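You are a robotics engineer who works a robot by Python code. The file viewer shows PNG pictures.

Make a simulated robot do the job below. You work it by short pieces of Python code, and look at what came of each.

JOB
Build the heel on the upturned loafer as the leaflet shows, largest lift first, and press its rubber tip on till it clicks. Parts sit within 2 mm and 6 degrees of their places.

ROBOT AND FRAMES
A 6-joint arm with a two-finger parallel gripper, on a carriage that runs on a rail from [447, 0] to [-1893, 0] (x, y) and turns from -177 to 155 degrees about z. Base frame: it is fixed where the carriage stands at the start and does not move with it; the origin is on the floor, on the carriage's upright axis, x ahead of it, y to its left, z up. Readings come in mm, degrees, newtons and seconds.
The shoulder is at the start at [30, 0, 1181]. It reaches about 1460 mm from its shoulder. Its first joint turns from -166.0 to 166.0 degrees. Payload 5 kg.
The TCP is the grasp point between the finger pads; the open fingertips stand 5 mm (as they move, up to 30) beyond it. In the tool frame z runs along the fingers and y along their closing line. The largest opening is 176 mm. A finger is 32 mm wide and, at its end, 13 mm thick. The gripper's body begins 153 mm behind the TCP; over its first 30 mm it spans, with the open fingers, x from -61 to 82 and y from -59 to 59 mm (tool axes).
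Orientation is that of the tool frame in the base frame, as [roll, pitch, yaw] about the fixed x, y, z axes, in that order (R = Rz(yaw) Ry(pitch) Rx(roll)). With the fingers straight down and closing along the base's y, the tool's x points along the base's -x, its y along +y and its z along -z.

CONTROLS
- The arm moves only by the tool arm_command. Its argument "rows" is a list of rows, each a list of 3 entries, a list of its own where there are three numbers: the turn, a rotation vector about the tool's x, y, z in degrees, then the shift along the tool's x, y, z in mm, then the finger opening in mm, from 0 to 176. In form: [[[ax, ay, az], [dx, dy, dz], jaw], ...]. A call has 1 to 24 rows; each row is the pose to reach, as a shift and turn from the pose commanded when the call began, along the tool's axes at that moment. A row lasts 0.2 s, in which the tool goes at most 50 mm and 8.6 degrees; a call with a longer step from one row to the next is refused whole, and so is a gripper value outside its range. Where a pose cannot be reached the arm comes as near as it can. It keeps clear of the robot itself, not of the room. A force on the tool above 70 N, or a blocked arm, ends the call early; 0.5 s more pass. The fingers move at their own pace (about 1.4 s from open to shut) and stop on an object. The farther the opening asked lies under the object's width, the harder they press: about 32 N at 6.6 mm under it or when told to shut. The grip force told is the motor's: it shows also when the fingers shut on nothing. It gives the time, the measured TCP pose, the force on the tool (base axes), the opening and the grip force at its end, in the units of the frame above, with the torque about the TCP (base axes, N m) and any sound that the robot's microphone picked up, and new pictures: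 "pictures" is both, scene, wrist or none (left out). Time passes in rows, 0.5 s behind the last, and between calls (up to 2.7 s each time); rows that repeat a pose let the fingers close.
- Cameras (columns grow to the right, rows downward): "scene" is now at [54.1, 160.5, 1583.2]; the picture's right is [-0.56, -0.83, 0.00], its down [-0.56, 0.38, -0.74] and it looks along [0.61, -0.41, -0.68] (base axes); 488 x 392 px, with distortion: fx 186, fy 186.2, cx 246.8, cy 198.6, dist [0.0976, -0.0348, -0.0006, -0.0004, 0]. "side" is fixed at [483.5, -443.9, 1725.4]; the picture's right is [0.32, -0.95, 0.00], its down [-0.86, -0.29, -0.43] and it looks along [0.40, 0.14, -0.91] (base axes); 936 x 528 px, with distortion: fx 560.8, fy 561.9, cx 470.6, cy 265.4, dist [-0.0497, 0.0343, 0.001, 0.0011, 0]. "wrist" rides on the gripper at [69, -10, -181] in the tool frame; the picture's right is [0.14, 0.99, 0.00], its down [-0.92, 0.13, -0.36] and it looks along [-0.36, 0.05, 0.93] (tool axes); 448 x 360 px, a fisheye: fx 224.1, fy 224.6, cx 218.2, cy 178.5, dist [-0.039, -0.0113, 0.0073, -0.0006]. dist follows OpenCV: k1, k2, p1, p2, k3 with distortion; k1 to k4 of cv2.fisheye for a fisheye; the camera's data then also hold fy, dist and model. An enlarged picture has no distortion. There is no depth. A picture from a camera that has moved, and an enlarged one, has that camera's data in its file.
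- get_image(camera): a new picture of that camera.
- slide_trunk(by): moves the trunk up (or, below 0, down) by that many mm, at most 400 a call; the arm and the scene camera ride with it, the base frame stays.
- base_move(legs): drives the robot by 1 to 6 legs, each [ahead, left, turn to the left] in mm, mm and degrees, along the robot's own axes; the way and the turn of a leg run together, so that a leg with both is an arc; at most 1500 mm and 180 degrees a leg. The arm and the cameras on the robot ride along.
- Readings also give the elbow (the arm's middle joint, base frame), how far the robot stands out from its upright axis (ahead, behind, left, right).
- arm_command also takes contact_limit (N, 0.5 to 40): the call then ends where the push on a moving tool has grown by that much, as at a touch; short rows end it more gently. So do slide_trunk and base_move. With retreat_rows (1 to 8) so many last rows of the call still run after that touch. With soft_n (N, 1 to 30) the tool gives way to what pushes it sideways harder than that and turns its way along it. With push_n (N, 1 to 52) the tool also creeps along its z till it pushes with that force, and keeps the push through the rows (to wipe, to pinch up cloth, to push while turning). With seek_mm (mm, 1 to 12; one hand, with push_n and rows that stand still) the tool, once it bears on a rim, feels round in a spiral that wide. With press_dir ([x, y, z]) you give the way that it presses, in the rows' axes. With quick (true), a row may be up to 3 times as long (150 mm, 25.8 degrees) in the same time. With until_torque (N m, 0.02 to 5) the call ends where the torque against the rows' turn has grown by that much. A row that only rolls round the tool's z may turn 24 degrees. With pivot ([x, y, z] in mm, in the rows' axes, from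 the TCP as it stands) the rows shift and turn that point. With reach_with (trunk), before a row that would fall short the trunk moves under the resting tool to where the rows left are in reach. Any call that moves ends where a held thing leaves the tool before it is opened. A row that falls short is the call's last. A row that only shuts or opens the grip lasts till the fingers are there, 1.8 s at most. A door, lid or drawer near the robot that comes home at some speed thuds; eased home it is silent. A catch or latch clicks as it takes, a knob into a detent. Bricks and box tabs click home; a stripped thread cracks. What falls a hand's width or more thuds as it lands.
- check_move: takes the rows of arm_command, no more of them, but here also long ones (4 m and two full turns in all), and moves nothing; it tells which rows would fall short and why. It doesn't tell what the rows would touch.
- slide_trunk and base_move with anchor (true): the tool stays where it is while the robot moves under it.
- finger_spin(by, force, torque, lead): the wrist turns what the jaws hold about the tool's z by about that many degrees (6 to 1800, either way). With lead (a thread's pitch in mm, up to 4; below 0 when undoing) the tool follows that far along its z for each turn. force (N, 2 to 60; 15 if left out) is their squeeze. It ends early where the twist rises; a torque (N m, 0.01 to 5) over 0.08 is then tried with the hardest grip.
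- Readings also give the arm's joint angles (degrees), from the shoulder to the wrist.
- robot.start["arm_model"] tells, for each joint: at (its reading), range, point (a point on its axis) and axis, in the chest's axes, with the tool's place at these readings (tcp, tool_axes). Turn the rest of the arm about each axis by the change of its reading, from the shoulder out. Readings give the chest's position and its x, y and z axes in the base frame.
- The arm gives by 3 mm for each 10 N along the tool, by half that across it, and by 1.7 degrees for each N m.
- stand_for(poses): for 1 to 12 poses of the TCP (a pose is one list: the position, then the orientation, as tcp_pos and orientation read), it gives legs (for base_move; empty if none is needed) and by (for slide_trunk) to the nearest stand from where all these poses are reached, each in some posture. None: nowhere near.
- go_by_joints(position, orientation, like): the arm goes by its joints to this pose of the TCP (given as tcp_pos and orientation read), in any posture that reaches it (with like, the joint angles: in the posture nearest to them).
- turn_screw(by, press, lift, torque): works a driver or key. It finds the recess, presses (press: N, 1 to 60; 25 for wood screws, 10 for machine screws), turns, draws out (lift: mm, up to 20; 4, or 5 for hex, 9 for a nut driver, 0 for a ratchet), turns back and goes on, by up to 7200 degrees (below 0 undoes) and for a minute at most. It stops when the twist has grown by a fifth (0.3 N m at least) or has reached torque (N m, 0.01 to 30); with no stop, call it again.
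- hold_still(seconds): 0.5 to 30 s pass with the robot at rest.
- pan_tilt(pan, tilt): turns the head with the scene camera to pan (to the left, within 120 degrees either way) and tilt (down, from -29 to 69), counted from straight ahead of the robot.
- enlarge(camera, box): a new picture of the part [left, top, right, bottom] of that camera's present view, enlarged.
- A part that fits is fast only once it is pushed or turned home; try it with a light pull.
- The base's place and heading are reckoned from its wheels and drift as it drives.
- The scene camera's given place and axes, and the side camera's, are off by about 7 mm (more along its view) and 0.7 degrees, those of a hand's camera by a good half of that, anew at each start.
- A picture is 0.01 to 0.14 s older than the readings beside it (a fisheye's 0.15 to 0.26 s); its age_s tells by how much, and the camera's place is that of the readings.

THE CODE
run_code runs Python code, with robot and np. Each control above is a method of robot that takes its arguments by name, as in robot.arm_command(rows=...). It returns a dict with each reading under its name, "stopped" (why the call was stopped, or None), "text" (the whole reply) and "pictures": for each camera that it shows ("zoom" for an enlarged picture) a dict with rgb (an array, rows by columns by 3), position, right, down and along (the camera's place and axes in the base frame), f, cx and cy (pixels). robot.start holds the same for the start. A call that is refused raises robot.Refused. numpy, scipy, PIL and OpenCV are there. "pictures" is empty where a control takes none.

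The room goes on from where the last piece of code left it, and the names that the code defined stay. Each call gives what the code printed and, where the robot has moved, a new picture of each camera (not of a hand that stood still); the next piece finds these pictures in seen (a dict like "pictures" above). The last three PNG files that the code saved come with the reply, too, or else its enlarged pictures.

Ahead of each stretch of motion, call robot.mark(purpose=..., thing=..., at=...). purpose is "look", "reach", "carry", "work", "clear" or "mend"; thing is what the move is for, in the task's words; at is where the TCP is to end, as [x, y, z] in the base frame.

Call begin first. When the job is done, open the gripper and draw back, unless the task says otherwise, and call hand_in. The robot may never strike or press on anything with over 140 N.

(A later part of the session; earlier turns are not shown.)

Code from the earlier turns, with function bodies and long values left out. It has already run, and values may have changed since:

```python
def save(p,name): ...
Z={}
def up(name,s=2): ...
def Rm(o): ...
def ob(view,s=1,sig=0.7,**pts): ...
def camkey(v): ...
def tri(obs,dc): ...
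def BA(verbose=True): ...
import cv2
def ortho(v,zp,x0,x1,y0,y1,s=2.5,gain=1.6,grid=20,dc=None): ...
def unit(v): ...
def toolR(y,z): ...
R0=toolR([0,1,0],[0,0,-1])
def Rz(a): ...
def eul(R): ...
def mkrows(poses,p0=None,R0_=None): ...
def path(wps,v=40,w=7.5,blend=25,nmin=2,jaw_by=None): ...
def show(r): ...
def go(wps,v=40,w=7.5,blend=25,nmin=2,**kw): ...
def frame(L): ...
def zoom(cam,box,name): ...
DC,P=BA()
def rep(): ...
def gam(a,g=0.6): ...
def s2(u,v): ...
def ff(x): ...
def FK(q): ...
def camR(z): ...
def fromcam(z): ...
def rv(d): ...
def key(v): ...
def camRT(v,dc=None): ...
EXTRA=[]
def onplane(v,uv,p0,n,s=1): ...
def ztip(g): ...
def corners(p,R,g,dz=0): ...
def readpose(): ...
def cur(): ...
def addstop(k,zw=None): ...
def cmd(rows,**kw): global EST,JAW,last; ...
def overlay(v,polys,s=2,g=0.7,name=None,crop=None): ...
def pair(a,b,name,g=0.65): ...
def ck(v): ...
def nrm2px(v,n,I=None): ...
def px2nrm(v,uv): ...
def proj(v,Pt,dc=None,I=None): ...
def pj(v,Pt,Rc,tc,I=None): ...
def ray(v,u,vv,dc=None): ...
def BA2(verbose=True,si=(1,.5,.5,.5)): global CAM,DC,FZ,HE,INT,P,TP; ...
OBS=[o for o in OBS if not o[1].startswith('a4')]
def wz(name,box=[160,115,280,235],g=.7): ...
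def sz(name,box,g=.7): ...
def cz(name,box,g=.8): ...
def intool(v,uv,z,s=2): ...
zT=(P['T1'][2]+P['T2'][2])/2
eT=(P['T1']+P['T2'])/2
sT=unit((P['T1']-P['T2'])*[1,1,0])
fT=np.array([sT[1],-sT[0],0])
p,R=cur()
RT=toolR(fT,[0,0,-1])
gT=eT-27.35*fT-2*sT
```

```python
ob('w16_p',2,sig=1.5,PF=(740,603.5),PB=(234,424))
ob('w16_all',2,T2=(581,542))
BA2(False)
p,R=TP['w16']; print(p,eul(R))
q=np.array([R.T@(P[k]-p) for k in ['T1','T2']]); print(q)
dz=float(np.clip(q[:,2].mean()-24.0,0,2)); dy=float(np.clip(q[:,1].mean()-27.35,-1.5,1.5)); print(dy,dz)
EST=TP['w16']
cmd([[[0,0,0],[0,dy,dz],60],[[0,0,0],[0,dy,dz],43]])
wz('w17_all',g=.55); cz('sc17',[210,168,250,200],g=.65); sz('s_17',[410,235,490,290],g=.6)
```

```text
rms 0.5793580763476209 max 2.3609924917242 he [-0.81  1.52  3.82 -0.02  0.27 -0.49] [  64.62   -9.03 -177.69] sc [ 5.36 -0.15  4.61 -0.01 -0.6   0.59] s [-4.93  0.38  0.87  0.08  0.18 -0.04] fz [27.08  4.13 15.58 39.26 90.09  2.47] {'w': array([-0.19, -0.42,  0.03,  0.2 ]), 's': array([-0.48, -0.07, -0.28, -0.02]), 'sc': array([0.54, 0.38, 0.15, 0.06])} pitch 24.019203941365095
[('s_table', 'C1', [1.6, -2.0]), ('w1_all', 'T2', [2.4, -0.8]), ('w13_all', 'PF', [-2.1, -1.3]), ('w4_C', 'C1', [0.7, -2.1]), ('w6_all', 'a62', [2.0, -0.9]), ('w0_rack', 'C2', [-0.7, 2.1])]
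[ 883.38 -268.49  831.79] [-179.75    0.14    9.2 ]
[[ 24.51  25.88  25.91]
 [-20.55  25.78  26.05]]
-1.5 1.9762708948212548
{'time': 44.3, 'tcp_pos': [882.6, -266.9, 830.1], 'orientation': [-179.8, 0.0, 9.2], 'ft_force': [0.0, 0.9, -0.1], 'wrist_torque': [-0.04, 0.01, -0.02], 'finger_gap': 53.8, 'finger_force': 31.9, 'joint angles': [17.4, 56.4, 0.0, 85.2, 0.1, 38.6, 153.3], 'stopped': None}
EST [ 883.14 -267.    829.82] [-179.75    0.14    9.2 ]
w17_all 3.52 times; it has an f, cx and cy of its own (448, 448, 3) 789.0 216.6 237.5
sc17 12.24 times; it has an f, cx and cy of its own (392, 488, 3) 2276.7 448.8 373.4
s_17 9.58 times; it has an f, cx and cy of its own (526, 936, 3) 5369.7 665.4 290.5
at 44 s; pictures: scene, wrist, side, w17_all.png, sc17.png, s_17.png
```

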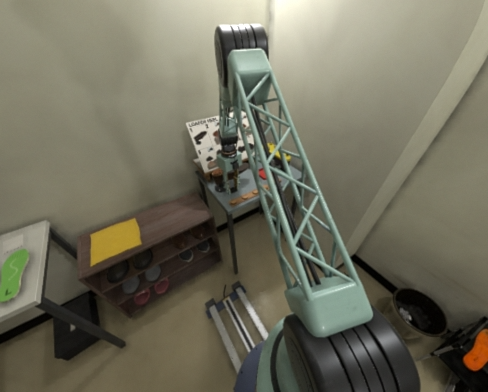

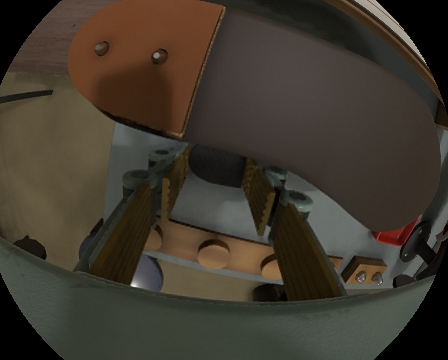

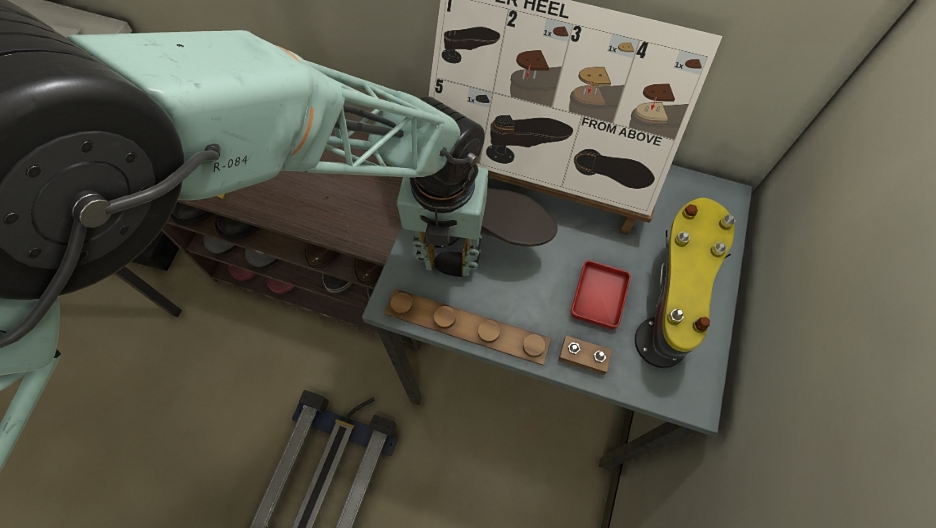

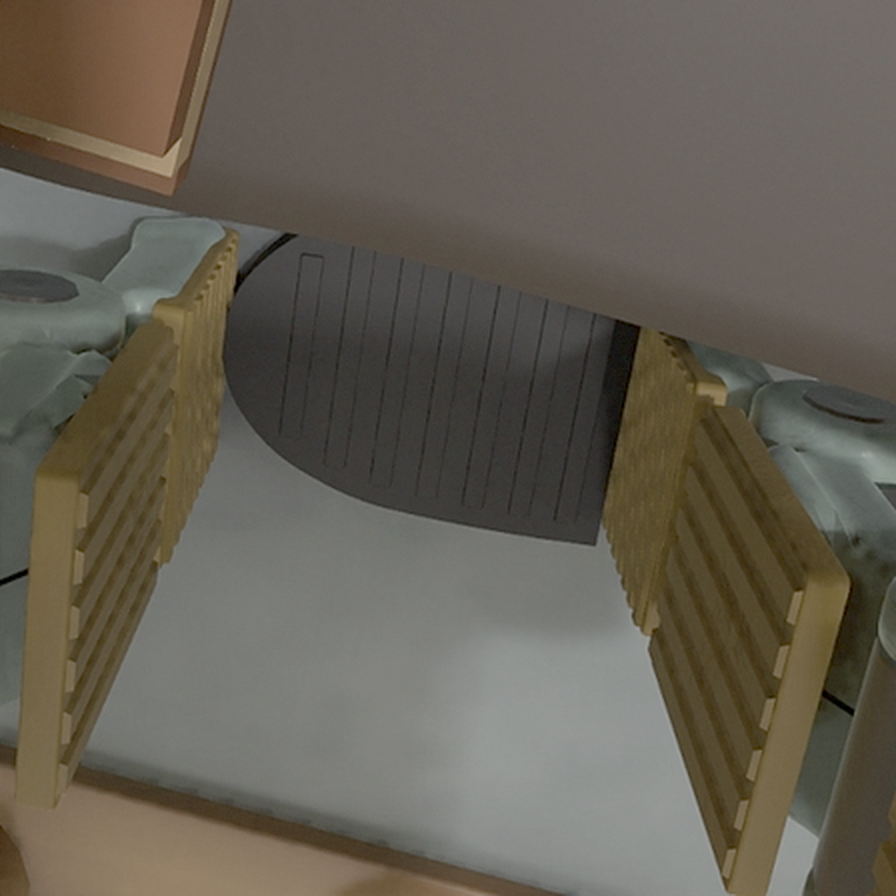

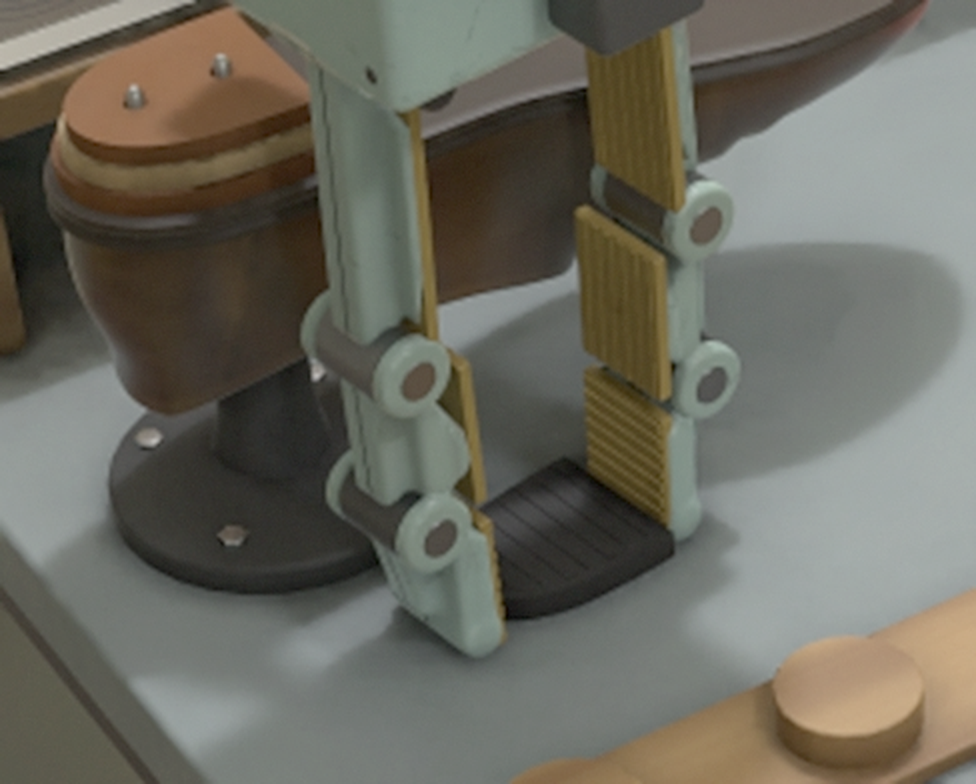

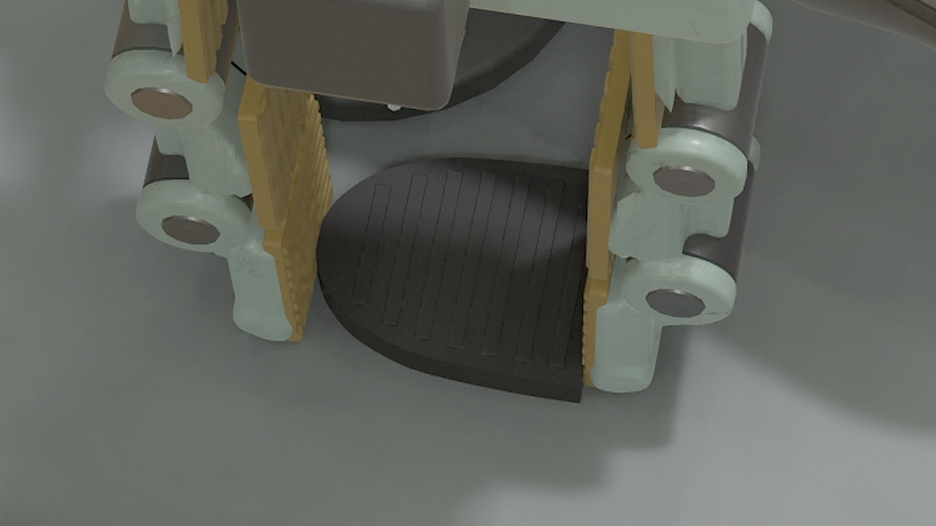

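```python
pm=(P['PF']+P['PB'])/2; RQ=Rz(-179.95)@R0; hov=pm+[0,0,11.8]-RQ@np.array([2,.3,24]); print(hov)
p,R=cur()
robot.mark(purpose='carry',thing='rubber tip',at=(hov-[0,0,8]).tolist())
ps_=path([(p+[-3,0,14],R,43),(p+[-14,0,50],R,43),(p+[-10,6,158],RQ,43),(hov+[-4,-2,14],RQ,43),(hov,RQ,43)],v=24,blend=15)
rows=mkrows(ps_); t=robot.check_move(rows=rows)['text']; print(t)
if t.startswith('every'): cmd(rows)
```

```text
[ 950.81 -212.38  972.14]
every row is in reach
{'time': 47.4, 'tcp_pos': [947.6, -212.7, 970.3], 'orientation': [179.8, 0.1, 0.1], 'ft_force': [0.7, 0.2, -0.3], 'wrist_torque': [0.01, -0.04, 0.01], 'finger_gap': 53.8, 'finger_force': 31.6, 'joint angles': [13.0, 51.8, 0.0, 74.7, -0.1, 53.6, 167.0], 'stopped': None}
EST [ 950.81 -212.38  972.14] [-180.      0.      0.05]
at 47 s; pictures: scene, wrist, side
```

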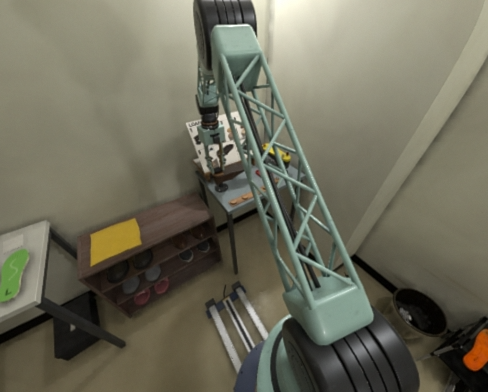

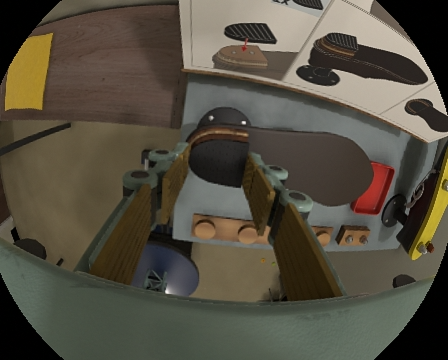

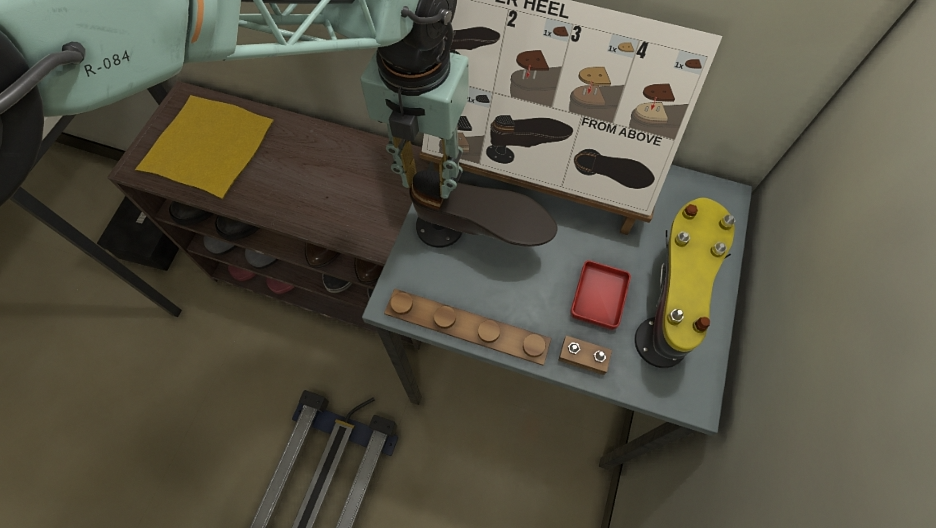

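```python
wz('w18_all',[170,115,262,207],g=.55); addstop('w18',Z['w18_all']); cz('sc18',[205,158,237,184],g=.6); sz('s_18',[395,160,467,208],g=.55)
```

```text
w18_all 4.64 times; it has an f, cx and cy of its own (448, 448, 3) 1040.1 234.9 310.6
stop w18 [ 948.77 -212.04  970.97] [179.9    0.07   0.05] [array([ 948.35, -212.51,  970.7 ]), array([ 947.6, -212.7,  970.3]), array([ 950.37, -210.92,  971.92])] est [ 950.81 -212.38  972.14] [-180.      0.      0.05]
sc18 14.46 times; it has an f, cx and cy of its own (392, 488, 3) 2690.0 615.0 591.9
s_18 10.89 times; it has an f, cx and cy of its own (526, 936, 3) 6105.3 900.9 1149.4
at 47 s; pictures: w18_all.png, sc18.png, s_18.png
```

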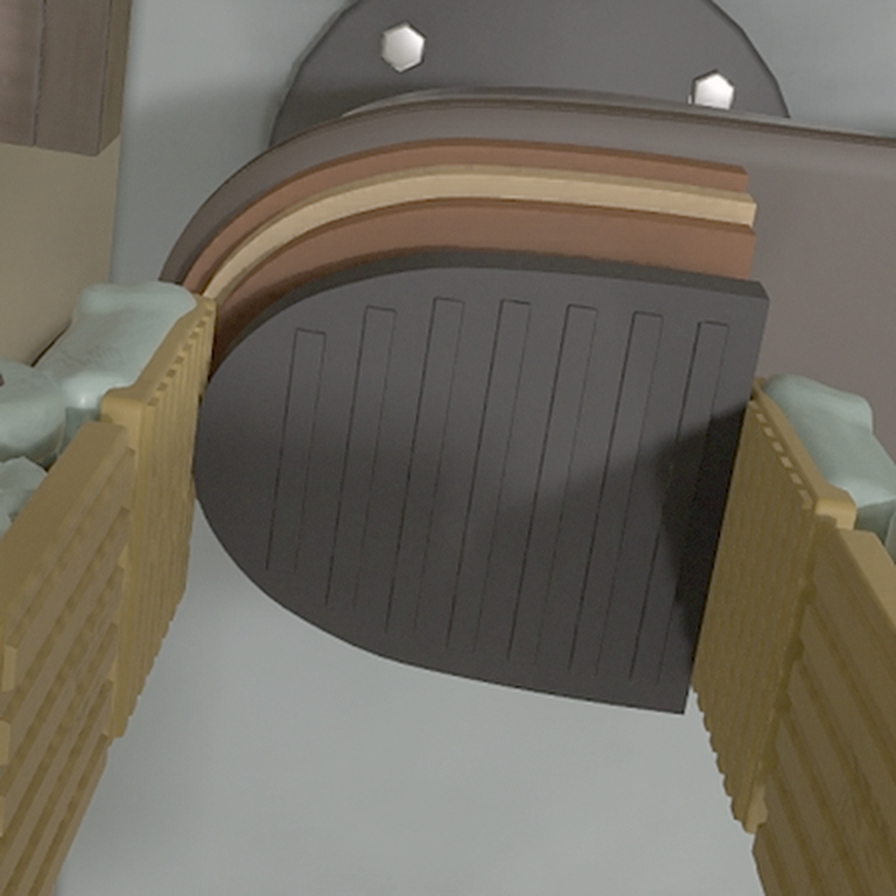

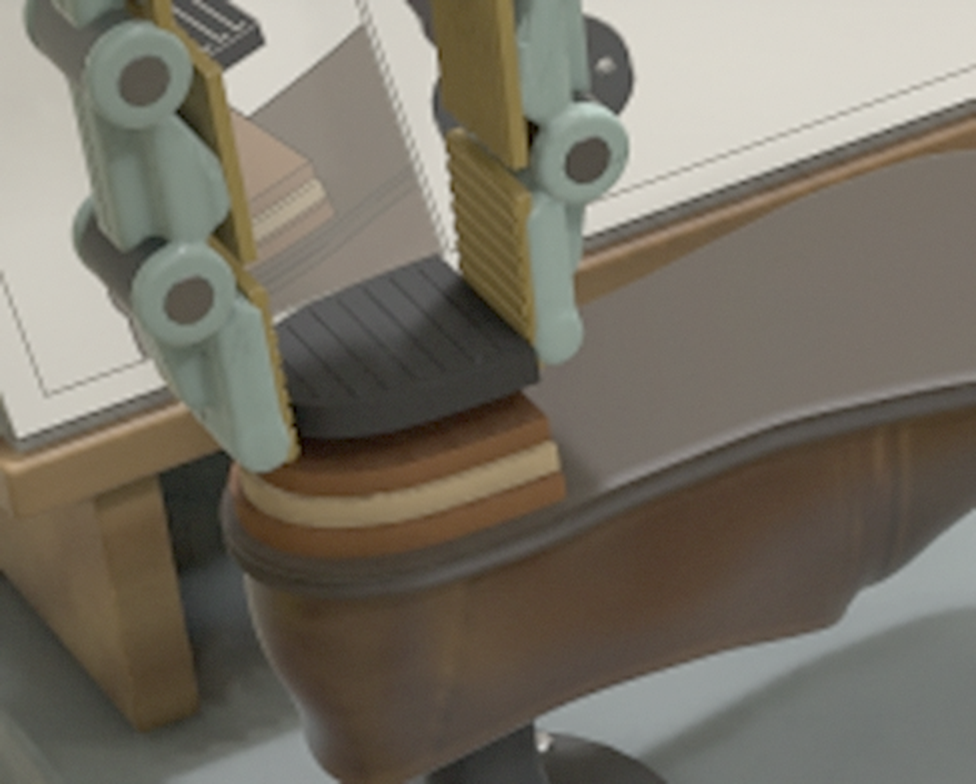

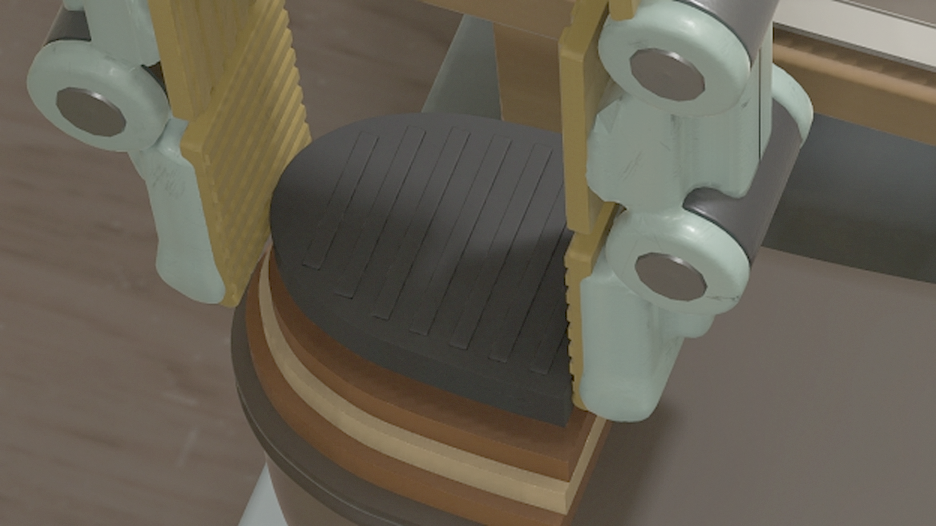

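```python
ob('w18_all',2,t182=(685,714),t181=(769,298))
ob('w18_all',2,sig=1,c151=(756,235),r1=(326,333),r2=(396,310),r3=(464,301),r4=(531,303),r5=(597,309),r6=(663,315),bolt3=(403,48))
ob('w13_all',2,bolt3=(413.5,126)); ob('w14_all',2,bolt3=(421.5,124)); ob('w15_all',2,bolt3=(416.5,129.5)); ob('sc16',2,bolt3=(148,436)); 
ob('w16_st',2,c151=(861,358))
ob('s_18',sig=1.5,t182=(564,400),r1=(338,159),r2=(380,132),r3=(426,131),r4=(470,133),r5=(511,140),r6=(551,148))
ob('s_18',sig=1,t18u=(566,428)); ob('sc18',2,t18u=(539,379),t182=(536,351),t181=(437,256))
EXTRA.append(lambda Q,tp:np.array([(np.linalg.norm(Q['t181']-Q['t182'])-np.linalg.norm(Q['T1']-Q['T2']))/.1,*((Q['t18u']-Q['t182'])[:2]/.1)]))
BA2(False)
p,R=TP['w18']; print(p,eul(R))
for k in ['t181','t182','t18u','r1','r3','r6','c151','c152','PF','PB']: print(k,P[k],R.T@(P[k]-p))
e=(P['t181']+P['t182'])/2; s_=unit((P['t181']-P['t182'])*[1,1,0]); f_=np.array([s_[1],-s_[0],0]); print(np.degrees(np.arctan2(f_[1],f_[0])))
print(P['PF']-(e-15*f_),P['PB']-(e-39*f_)); rep()
```

```text
rms 1.4068366476383052 max 10.494922444044619 he [-1.37  1.73  4.11 -0.05  0.6  -0.51] [  64.24   -9.53 -177.49] sc [ 6.62 -3.89  7.88 -0.24 -0.69  0.6 ] s [-5.2  -0.67  3.84 -0.35  0.23  0.13] fz [27.33  4.26 15.54 39.35 90.25  2.41] {'w': array([-0.2 , -0.02,  0.25, -0.  ]), 's': array([-0.5 , -0.02,  0.32,  0.2 ]), 'sc': array([0.52, 0.35, 0.2 , 0.07])} pitch 23.98657276179608
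[('w18_all', 't182', [10.5, -3.5]), ('w18_all', 'c151', [9.4, -3.0]), ('s_18', 't18u', [-7.2, 0.2]), ('s_18', 't182', [-7.1, 1.1]), ('s_18', 'r2', [6.7, -0.1]), ('s_18', 'r6', [6.6, -0.9])]
[ 948.05 -208.69  976.02] [179.39  -0.15   0.66]
t181 [ 972.63 -237.26  947.17] [24.18 28.54 29.23]
t182 [ 927.8  -238.84  948.24] [-20.66  29.62  28.05]
t18u [ 928.01 -239.23  940.65] [-20.48  29.93  35.64]
r1 [ 961.11 -192.66  943.73] [ 13.16 -16.22  32.16]
r3 [ 967.46 -205.56  948.51] [19.38 -3.2  27.54]
r6 [ 969.53 -225.21  950.48] [21.22 16.49 25.78]
c151 [ 977.17 -239.04  931.56] [28.66 30.2  44.86]
c152 [ 928.62 -240.26  931.09] [-19.91  30.86  45.22]
PF [ 952.85 -225.16  935.43] [ 4.51 16.09 40.78]
PB [ 952.81 -201.18  935.41] [ 4.74 -7.89 40.55]
-87.97859079633825
[  3.16  -2.1  -12.27] [  3.96  -2.1  -12.29]
A holes 23.977471694705333 width 57.76324899264918 F to edge 14.773092154943225 n [-0.48, -0.163, 0.862] dir [ 0.46 -0.88  0.09] -62.21456116926191
B holes 23.991297443485575 width 53.77745399110439 F to edge 14.920624380780644 n [0.002, 0.0, 1.0] dir [ 1.   -0.    0.01] -0.23248064524237447
C holes 23.991496441528028 width 49.25008530723546 F to edge 15.015815914102433 n [-0.0, 0.0, 1.0] dir [0.3  0.96 0.01] 72.78479625445011
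at 47 s; pictures: none, as the robot has not moved
```

```python
OBS=[o for o in OBS if o[1] not in ('r1','r2','r3','r4','r5','r6')]
BA2(False)
p,R=TP['w18']; print(p,eul(R))
for k in ['t181','t182','t18u','c151','c152','PF','PB']: print(k,P[k],R.T@(P[k]-p))
e=(P['t181']+P['t182'])/2; s_=unit((P['t181']-P['t182'])*[1,1,0]); f_=np.array([s_[1],-s_[0],0]); print(np.degrees(np.arctan2(f_[1],f_[0])))
print(P['PF']-(e-15*f_),P['PB']-(e-39*f_))
outl=[(769,298),(660,281),(560,270),(490,267),(420,273),(360,287),(300,311),(250,346),(215,390),(198,440),(197,480),(215,535),(260,590),(320,630),(400,662),(480,681),(580,699),(685,714)]
OUT=np.array([onplane('w18_all',uv,e,[0,0,1],2) for uv in outl])
ribs=[[onplane('w18_all',uv,e+[0,0,.3],[0,0,1],2)] for uv in [(326,333),(396,310),(464,301),(531,303),(597,309),(663,315)]]
overlay('s_18',[OUT]+ribs,s=2,g=.55,crop=(400,150,1400,1052)); overlay('sc18',[OUT],s=4,g=.55,crop=(400,420,1300,1200))
```

```text
rms 0.5798783163599426 max 2.3256052457667766 he [-0.8   1.53  3.74 -0.01  0.32 -0.49] [  64.63   -9.02 -177.77] sc [ 5.78 -0.09  5.07 -0.   -0.66  0.61] s [-5.19 -0.33  0.66 -0.    0.17 -0.04] fz [27.11  4.14 15.58 39.27 90.11  2.47] {'w': array([-0.14, -0.31,  0.03,  0.21]), 's': array([-0.42, -0.11, -0.21, -0.01]), 'sc': array([0.55, 0.33, 0.14, 0.04])} pitch 24.01534071182458
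[('w13_all', 'PF', [-2.2, -1.3]), ('s_table', 'C1', [1.6, -1.9]), ('w1_all', 'T2', [2.3, -0.8]), ('w4_C', 'C1', [0.8, -2.1]), ('w6_all', 'a62', [2.0, -0.9]), ('w0_rack', 'C2', [-0.7, 2.1])]
[ 948.81 -211.77  970.9 ] [179.9    0.1    0.07]
t181 [ 974.16 -239.16  947.33] [25.36 27.38 23.57]
t182 [ 929.23 -239.29  947.78] [-19.57  27.45  23.21]
t18u [ 929.22 -239.3   940.3 ] [-19.57  27.46  30.68]
c151 [ 977.47 -239.22  932.72] [28.69 27.42 38.17]
c152 [ 928.59 -239.84  931.95] [-20.19  27.97  39.03]
PF [ 952.82 -224.74  936.31] [ 4.06 12.91 34.61]
PB [ 952.78 -200.72  936.3 ] [  4.04 -11.11  34.57]
-89.8433783918202
[  1.17  -0.51 -11.25] [  1.19  -0.5  -11.26]
at 47 s; pictures: s_18_o.png, sc18_o.png
```

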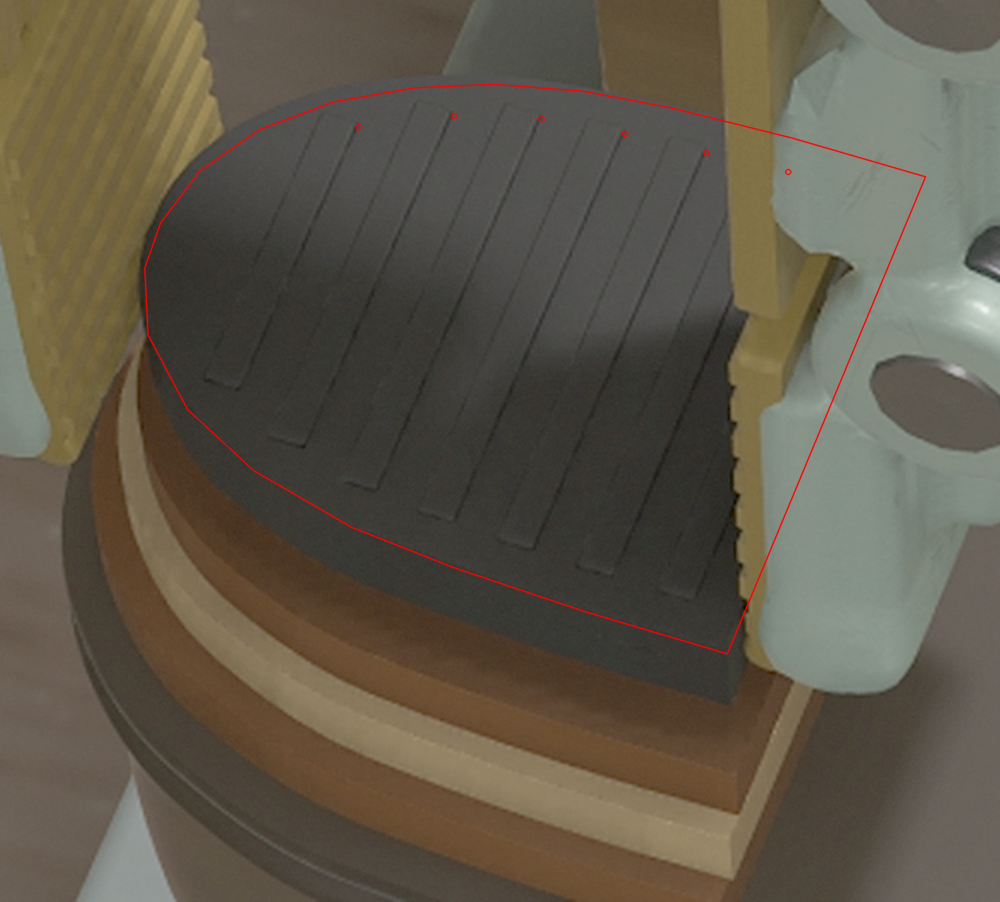

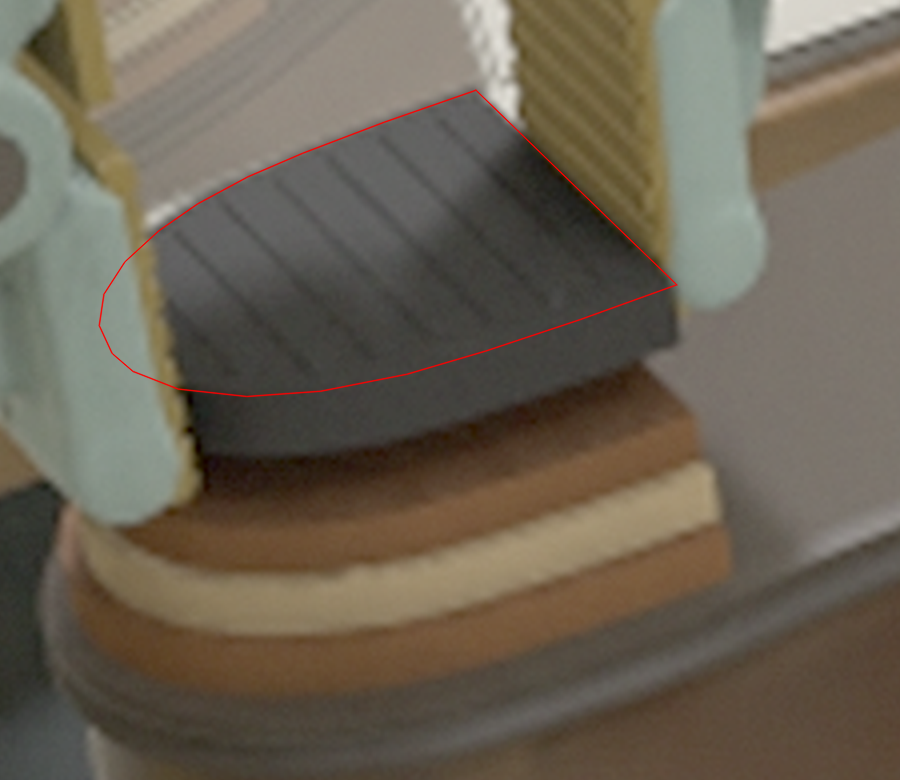

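```python
ob('w18_all',2,sig=1,r2=(396,310),r3=(464,301),r4=(531,303),r5=(597,309)); ob('s_18',sig=1.5,r2=(426,131),r3=(470,133),r4=(511,140),r5=(552,149))
EST=TP['w18']; p,R=cur()
ps_=[(p+[1.0,-.85,-d],R,43) for d in (1,3,4.2,5)]
cmd(mkrows(ps_),contact_limit=3)
wz('w19_all',[170,115,262,207],g=.55); addstop('w19',Z['w19_all']); cz('sc19',[205,158,237,184],g=.6); sz('s_19',[395,160,467,208],g=.55)
```

```text
{'time': 48.6, 'tcp_pos': [951.5, -212.3, 968.3], 'orientation': [179.9, 0.1, 0.1], 'ft_force': [-0.5, -0.1, 2.0], 'wrist_torque': [0.01, 0.05, 0.0], 'finger_gap': 53.8, 'finger_force': 31.7, 'joint angles': [13.0, 52.3, 0.0, 74.2, 0.0, 53.7, 166.9], 'stopped': None}
EST [ 949.81 -212.62  965.9 ] [179.9    0.1    0.07]
w19_all 4.64 times; it has an f, cx and cy of its own (448, 448, 3) 1040.1 234.9 310.6
stop w19 [ 951.71 -212.    967.26] [179.99   0.12   0.07] [array([ 950.98, -212.64,  965.99]), array([ 951.5, -212.3,  968.3]), array([ 952.66, -211.08,  967.49])] est [ 949.81 -212.62  965.9 ] [179.9    0.1    0.07]
sc19 14.46 times; it has an f, cx and cy of its own (392, 488, 3) 2690.0 615.0 591.9
s_19 10.89 times; it has an f, cx and cy of its own (526, 936, 3) 6105.3 900.9 1149.4
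at 49 s; pictures: scene, wrist, side, w19_all.png, sc19.png, s_19.png
```

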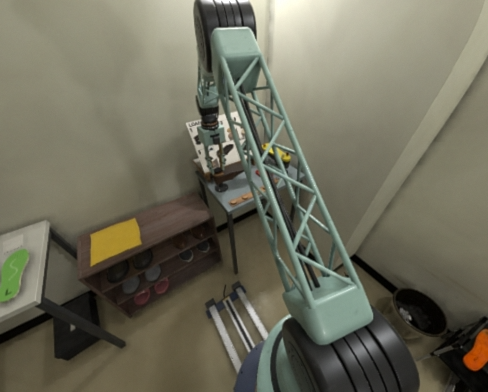

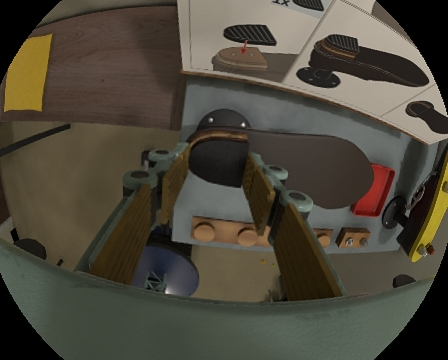

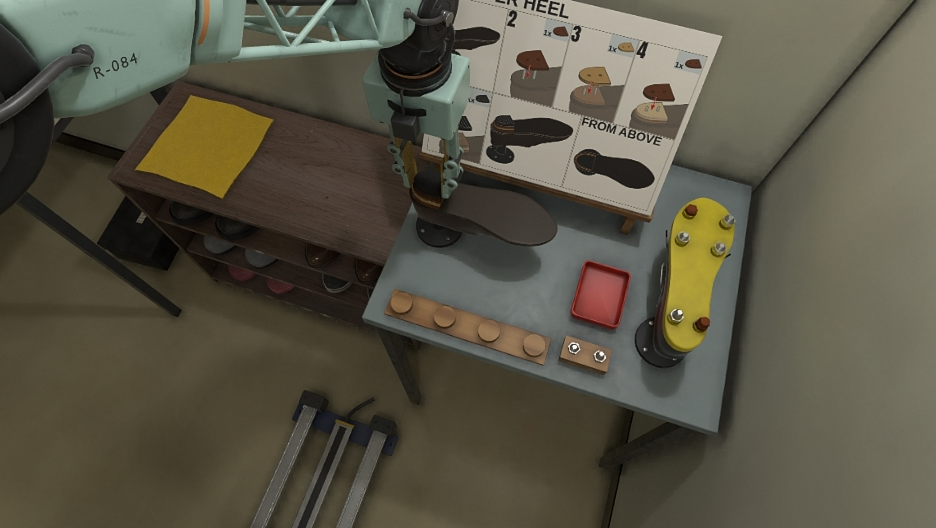

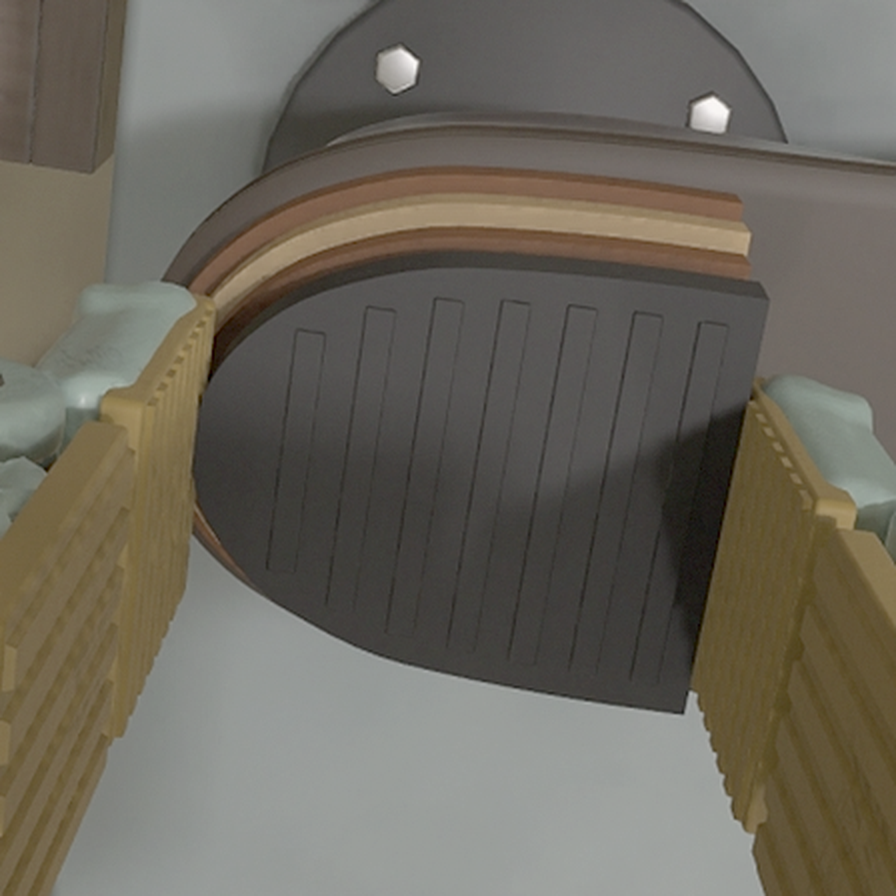

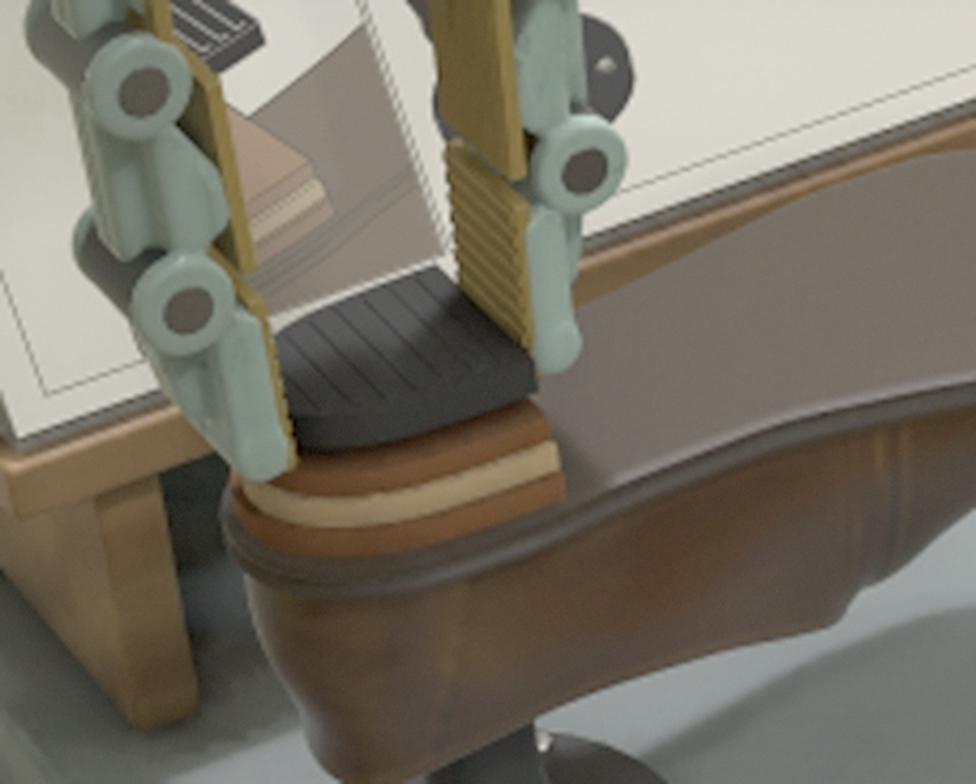

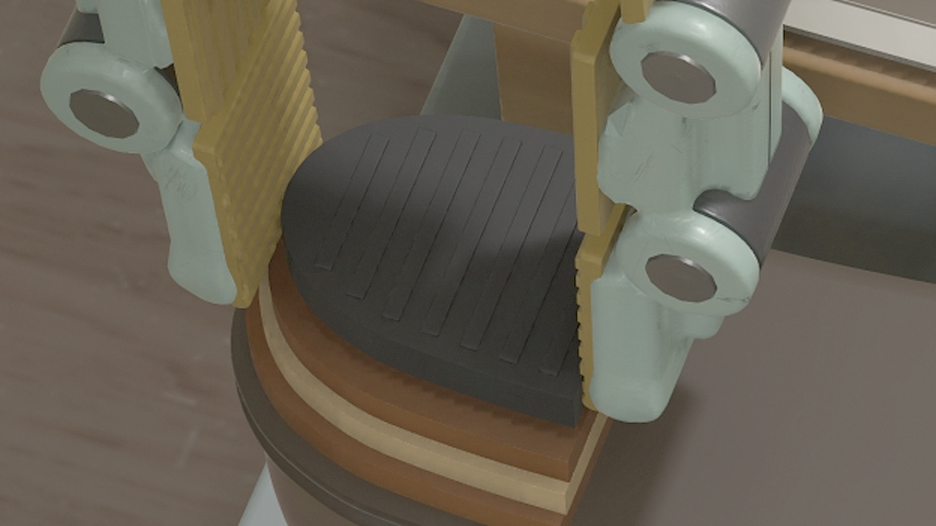

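```python
def shift(a,b,box):
    A=cv2.cvtColor(gam(Z[a]['rgb'],.55),cv2.COLOR_RGB2GRAY).astype(np.float32); B=cv2.cvtColor(gam(Z[b]['rgb'],.55),cv2.COLOR_RGB2GRAY).astype(np.float32)
    x0,y0,x1,y1=box; m=cv2.matchTemplate(B,A[y0:y1,x0:x1],cv2.TM_CCOEFF_NORMED); y,x=np.unravel_index(m.argmax(),m.shape)
    sx=(m[y,x-1]-m[y,x+1])/(2*(m[y,x-1]-2*m[y,x]+m[y,x+1])); sy=(m[y-1,x]-m[y+1,x])/(2*(m[y-1,x]-2*m[y,x]+m[y+1,x]))
    return np.array([x+sx-x0,y+sy-y0]),m.max()
def tipobs(n):
    ds,q1=shift('s_18','s_%d'%n,(320,150,550,350)); dc_,q2=shift('sc18','sc%d'%n,(268,60,310,95)); print(ds,q1,dc_,q2)
    for o in list(OBS):
        if o[0] in ('s_18','sc18','w18_all') and o[1] in ('t181','t182','t18u','r2','r3','r4','r5'):
            d={'s_18':ds,'sc18':dc_,'w18_all':np.zeros(2)}[o[0]]
            OBS.append((o[0].replace('18',str(n)),o[1]+'_%d'%n,o[2]+d[0],o[3]+d[1],o[4]))
    EXTRA.append(lambda Q,tp:np.concatenate([(tp['w%d'%n][1].T@(Q[k+'_%d'%n]-tp['w%d'%n][0])-tp['w18'][1].T@(Q[k]-tp['w18'][0]))/.05 for k in ('t181','t182','t18u','r2','r5')]))
def tiprep(sfx):
    a,b=P['t181'+sfx],P['t182'+sfx]; e=(a+b)/2; s_=unit((a-b)*[1,1,0]); f_=np.array([s_[1],-s_[0],0])
    print(sfx,a,b,P['t18u'+sfx],'yaw',np.degrees(np.arctan2(f_[1],f_[0])),'to go',P['PF']-(e-15*f_),P['PB']-(e-39*f_))
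tipobs(19); ob('w19_all',2,sig=1,c151=(751,266),bolt3=(398,70.5))
BA2(False); tiprep(''); tiprep('_19'); print(TP['w18'][0],TP['w19'][0],P['PF'],P['c151'],P['c152'])
```

```text
[12.02 -1.88] 0.97694963 [-1.09  5.52] 0.9852432
rms 0.5695668329762109 max 2.3008870877119545 he [-0.8   1.52  3.71 -0.    0.33 -0.5 ] [  64.66   -9.02 -177.79] sc [ 6.   -0.12  5.19 -0.   -0.67  0.61] s [-5.47 -0.45  0.5  -0.02  0.17 -0.04] fz [27.16  4.16 15.58 39.25 90.12  2.49] {'w': array([-0.13, -0.28,  0.03,  0.2 ]), 's': array([-0.39, -0.13, -0.19, -0.  ]), 'sc': array([0.54, 0.32, 0.13, 0.03])} pitch 24.014176480098783
[('w13_all', 'PF', [-2.2, -1.3]), ('s_table', 'C1', [1.6, -1.9]), ('w1_all', 'T2', [2.3, -0.8]), ('w4_C', 'C1', [0.8, -2.2]), ('sc18', 't18u', [1.4, 1.8]), ('w6_all', 'a62', [2.0, -1.0])]
 [ 974.2  -239.12  947.06] [ 929.3  -239.25  947.62] [ 929.3  -239.29  940.13] yaw -89.82692225053813 to go [  1.08  -0.54 -11.01] [  1.11  -0.53 -11.01]
_19 [ 977.23 -239.66  942.98] [ 932.34 -239.78  943.55] [ 932.34 -239.81  936.07] yaw -89.84453736961021 to go [-1.96 -0.01 -6.94] [-1.94  0.   -6.94]
[ 948.88 -211.67  970.9 ] [ 951.94 -212.25  966.89] [ 952.78 -224.73  936.33] [ 977.74 -239.13  932.17] [ 928.54 -239.83  931.98]
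at 49 s; pictures: none, as the robot has not moved
```

```python
EST=TP['w19']; p,R=cur()
cmd(mkrows([(p+[-1.0,0,.6],R,43),(p+[-1.9,0,.4],R,43),(p+[-1.9,0,-.5],R,43)]),contact_limit=5)
wz('w20_all',[170,115,262,207],g=.55); addstop('w20',Z['w20_all']); cz('sc20',[205,158,237,184],g=.6); sz('s_20',[395,160,467,208],g=.55)
tipobs(20); BA2(False); tiprep('_19'); tiprep('_20'); print(TP['w20'][0])
```

```text
{'time': 49.4, 'tcp_pos': [948.0, -211.7, 966.2], 'orientation': [179.9, 0.0, 0.1], 'ft_force': [1.6, -0.5, -0.3], 'wrist_torque': [-0.04, -0.08, -0.01], 'finger_gap': 53.8, 'finger_force': 31.8, 'joint angles': [13.0, 52.0, 0.0, 74.8, 0.0, 53.1, 166.9], 'stopped': None}
EST [ 950.04 -212.25  966.39] [179.99   0.14   0.08]
w20_all 4.64 times; it has an f, cx and cy of its own (448, 448, 3) 1040.1 234.9 310.6
stop w20 [ 949.59 -211.54  966.61] [179.94  -0.03   0.12] [array([ 949.58, -212.32,  966.7 ]), array([ 948. , -211.7,  966.2]), array([ 951.18, -210.59,  966.93])] est [ 950.04 -212.25  966.39] [179.99   0.14   0.08]
sc20 14.46 times; it has an f, cx and cy of its own (392, 488, 3) 2690.0 615.0 591.9
s_20 10.89 times; it has an f, cx and cy of its own (526, 936, 3) 6105.3 900.9 1149.4
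[ 4.18 18.07] 0.9772544 [ 1.9  10.07] 0.99473166
rms 0.5599884127998277 max 2.299984918540535 he [-0.8   1.54  3.71 -0.01  0.33 -0.5 ] [  64.64   -9.02 -177.8 ] sc [ 6.15 -0.01  5.28  0.01 -0.7   0.62] s [-5.66 -0.83  0.49 -0.06  0.19 -0.04] fz [27.13  4.14 15.58 39.28 90.13  2.48] {'w': array([-0.13, -0.29,  0.04,  0.2 ]), 's': array([-0.4 , -0.13, -0.15,  0.01]), 'sc': array([0.54, 0.29, 0.13, 0.01])} pitch 24.01445712898704
[('w13_all', 'PF', [-2.2, -1.3]), ('s_table', 'C1', [1.6, -1.9]), ('w1_all', 'T2', [2.3, -0.8]), ('w4_C', 'C1', [0.8, -2.1]), ('w6_all', 'a62', [2.0, -1.0]), ('w0_rack', 'C2', [-0.7, 2.1])]
_19 [ 977.28 -239.64  942.95] [ 932.37 -239.75  943.59] [ 932.36 -239.79  936.1 ] yaw -89.86851249302211 to go [-1.98 -0.   -6.93] [-1.97  0.01 -6.93]
_20 [ 974.37 -239.42  942.02] [ 929.45 -239.56  942.53] [ 929.45 -239.61  935.04] yaw -89.81717604427621 to go [ 0.95 -0.2  -5.93] [ 0.98 -0.19 -5.94]
[ 949.07 -211.95  966.08]
at 49 s; pictures: scene, wrist, side, w20_all.png, sc20.png, s_20.png
```

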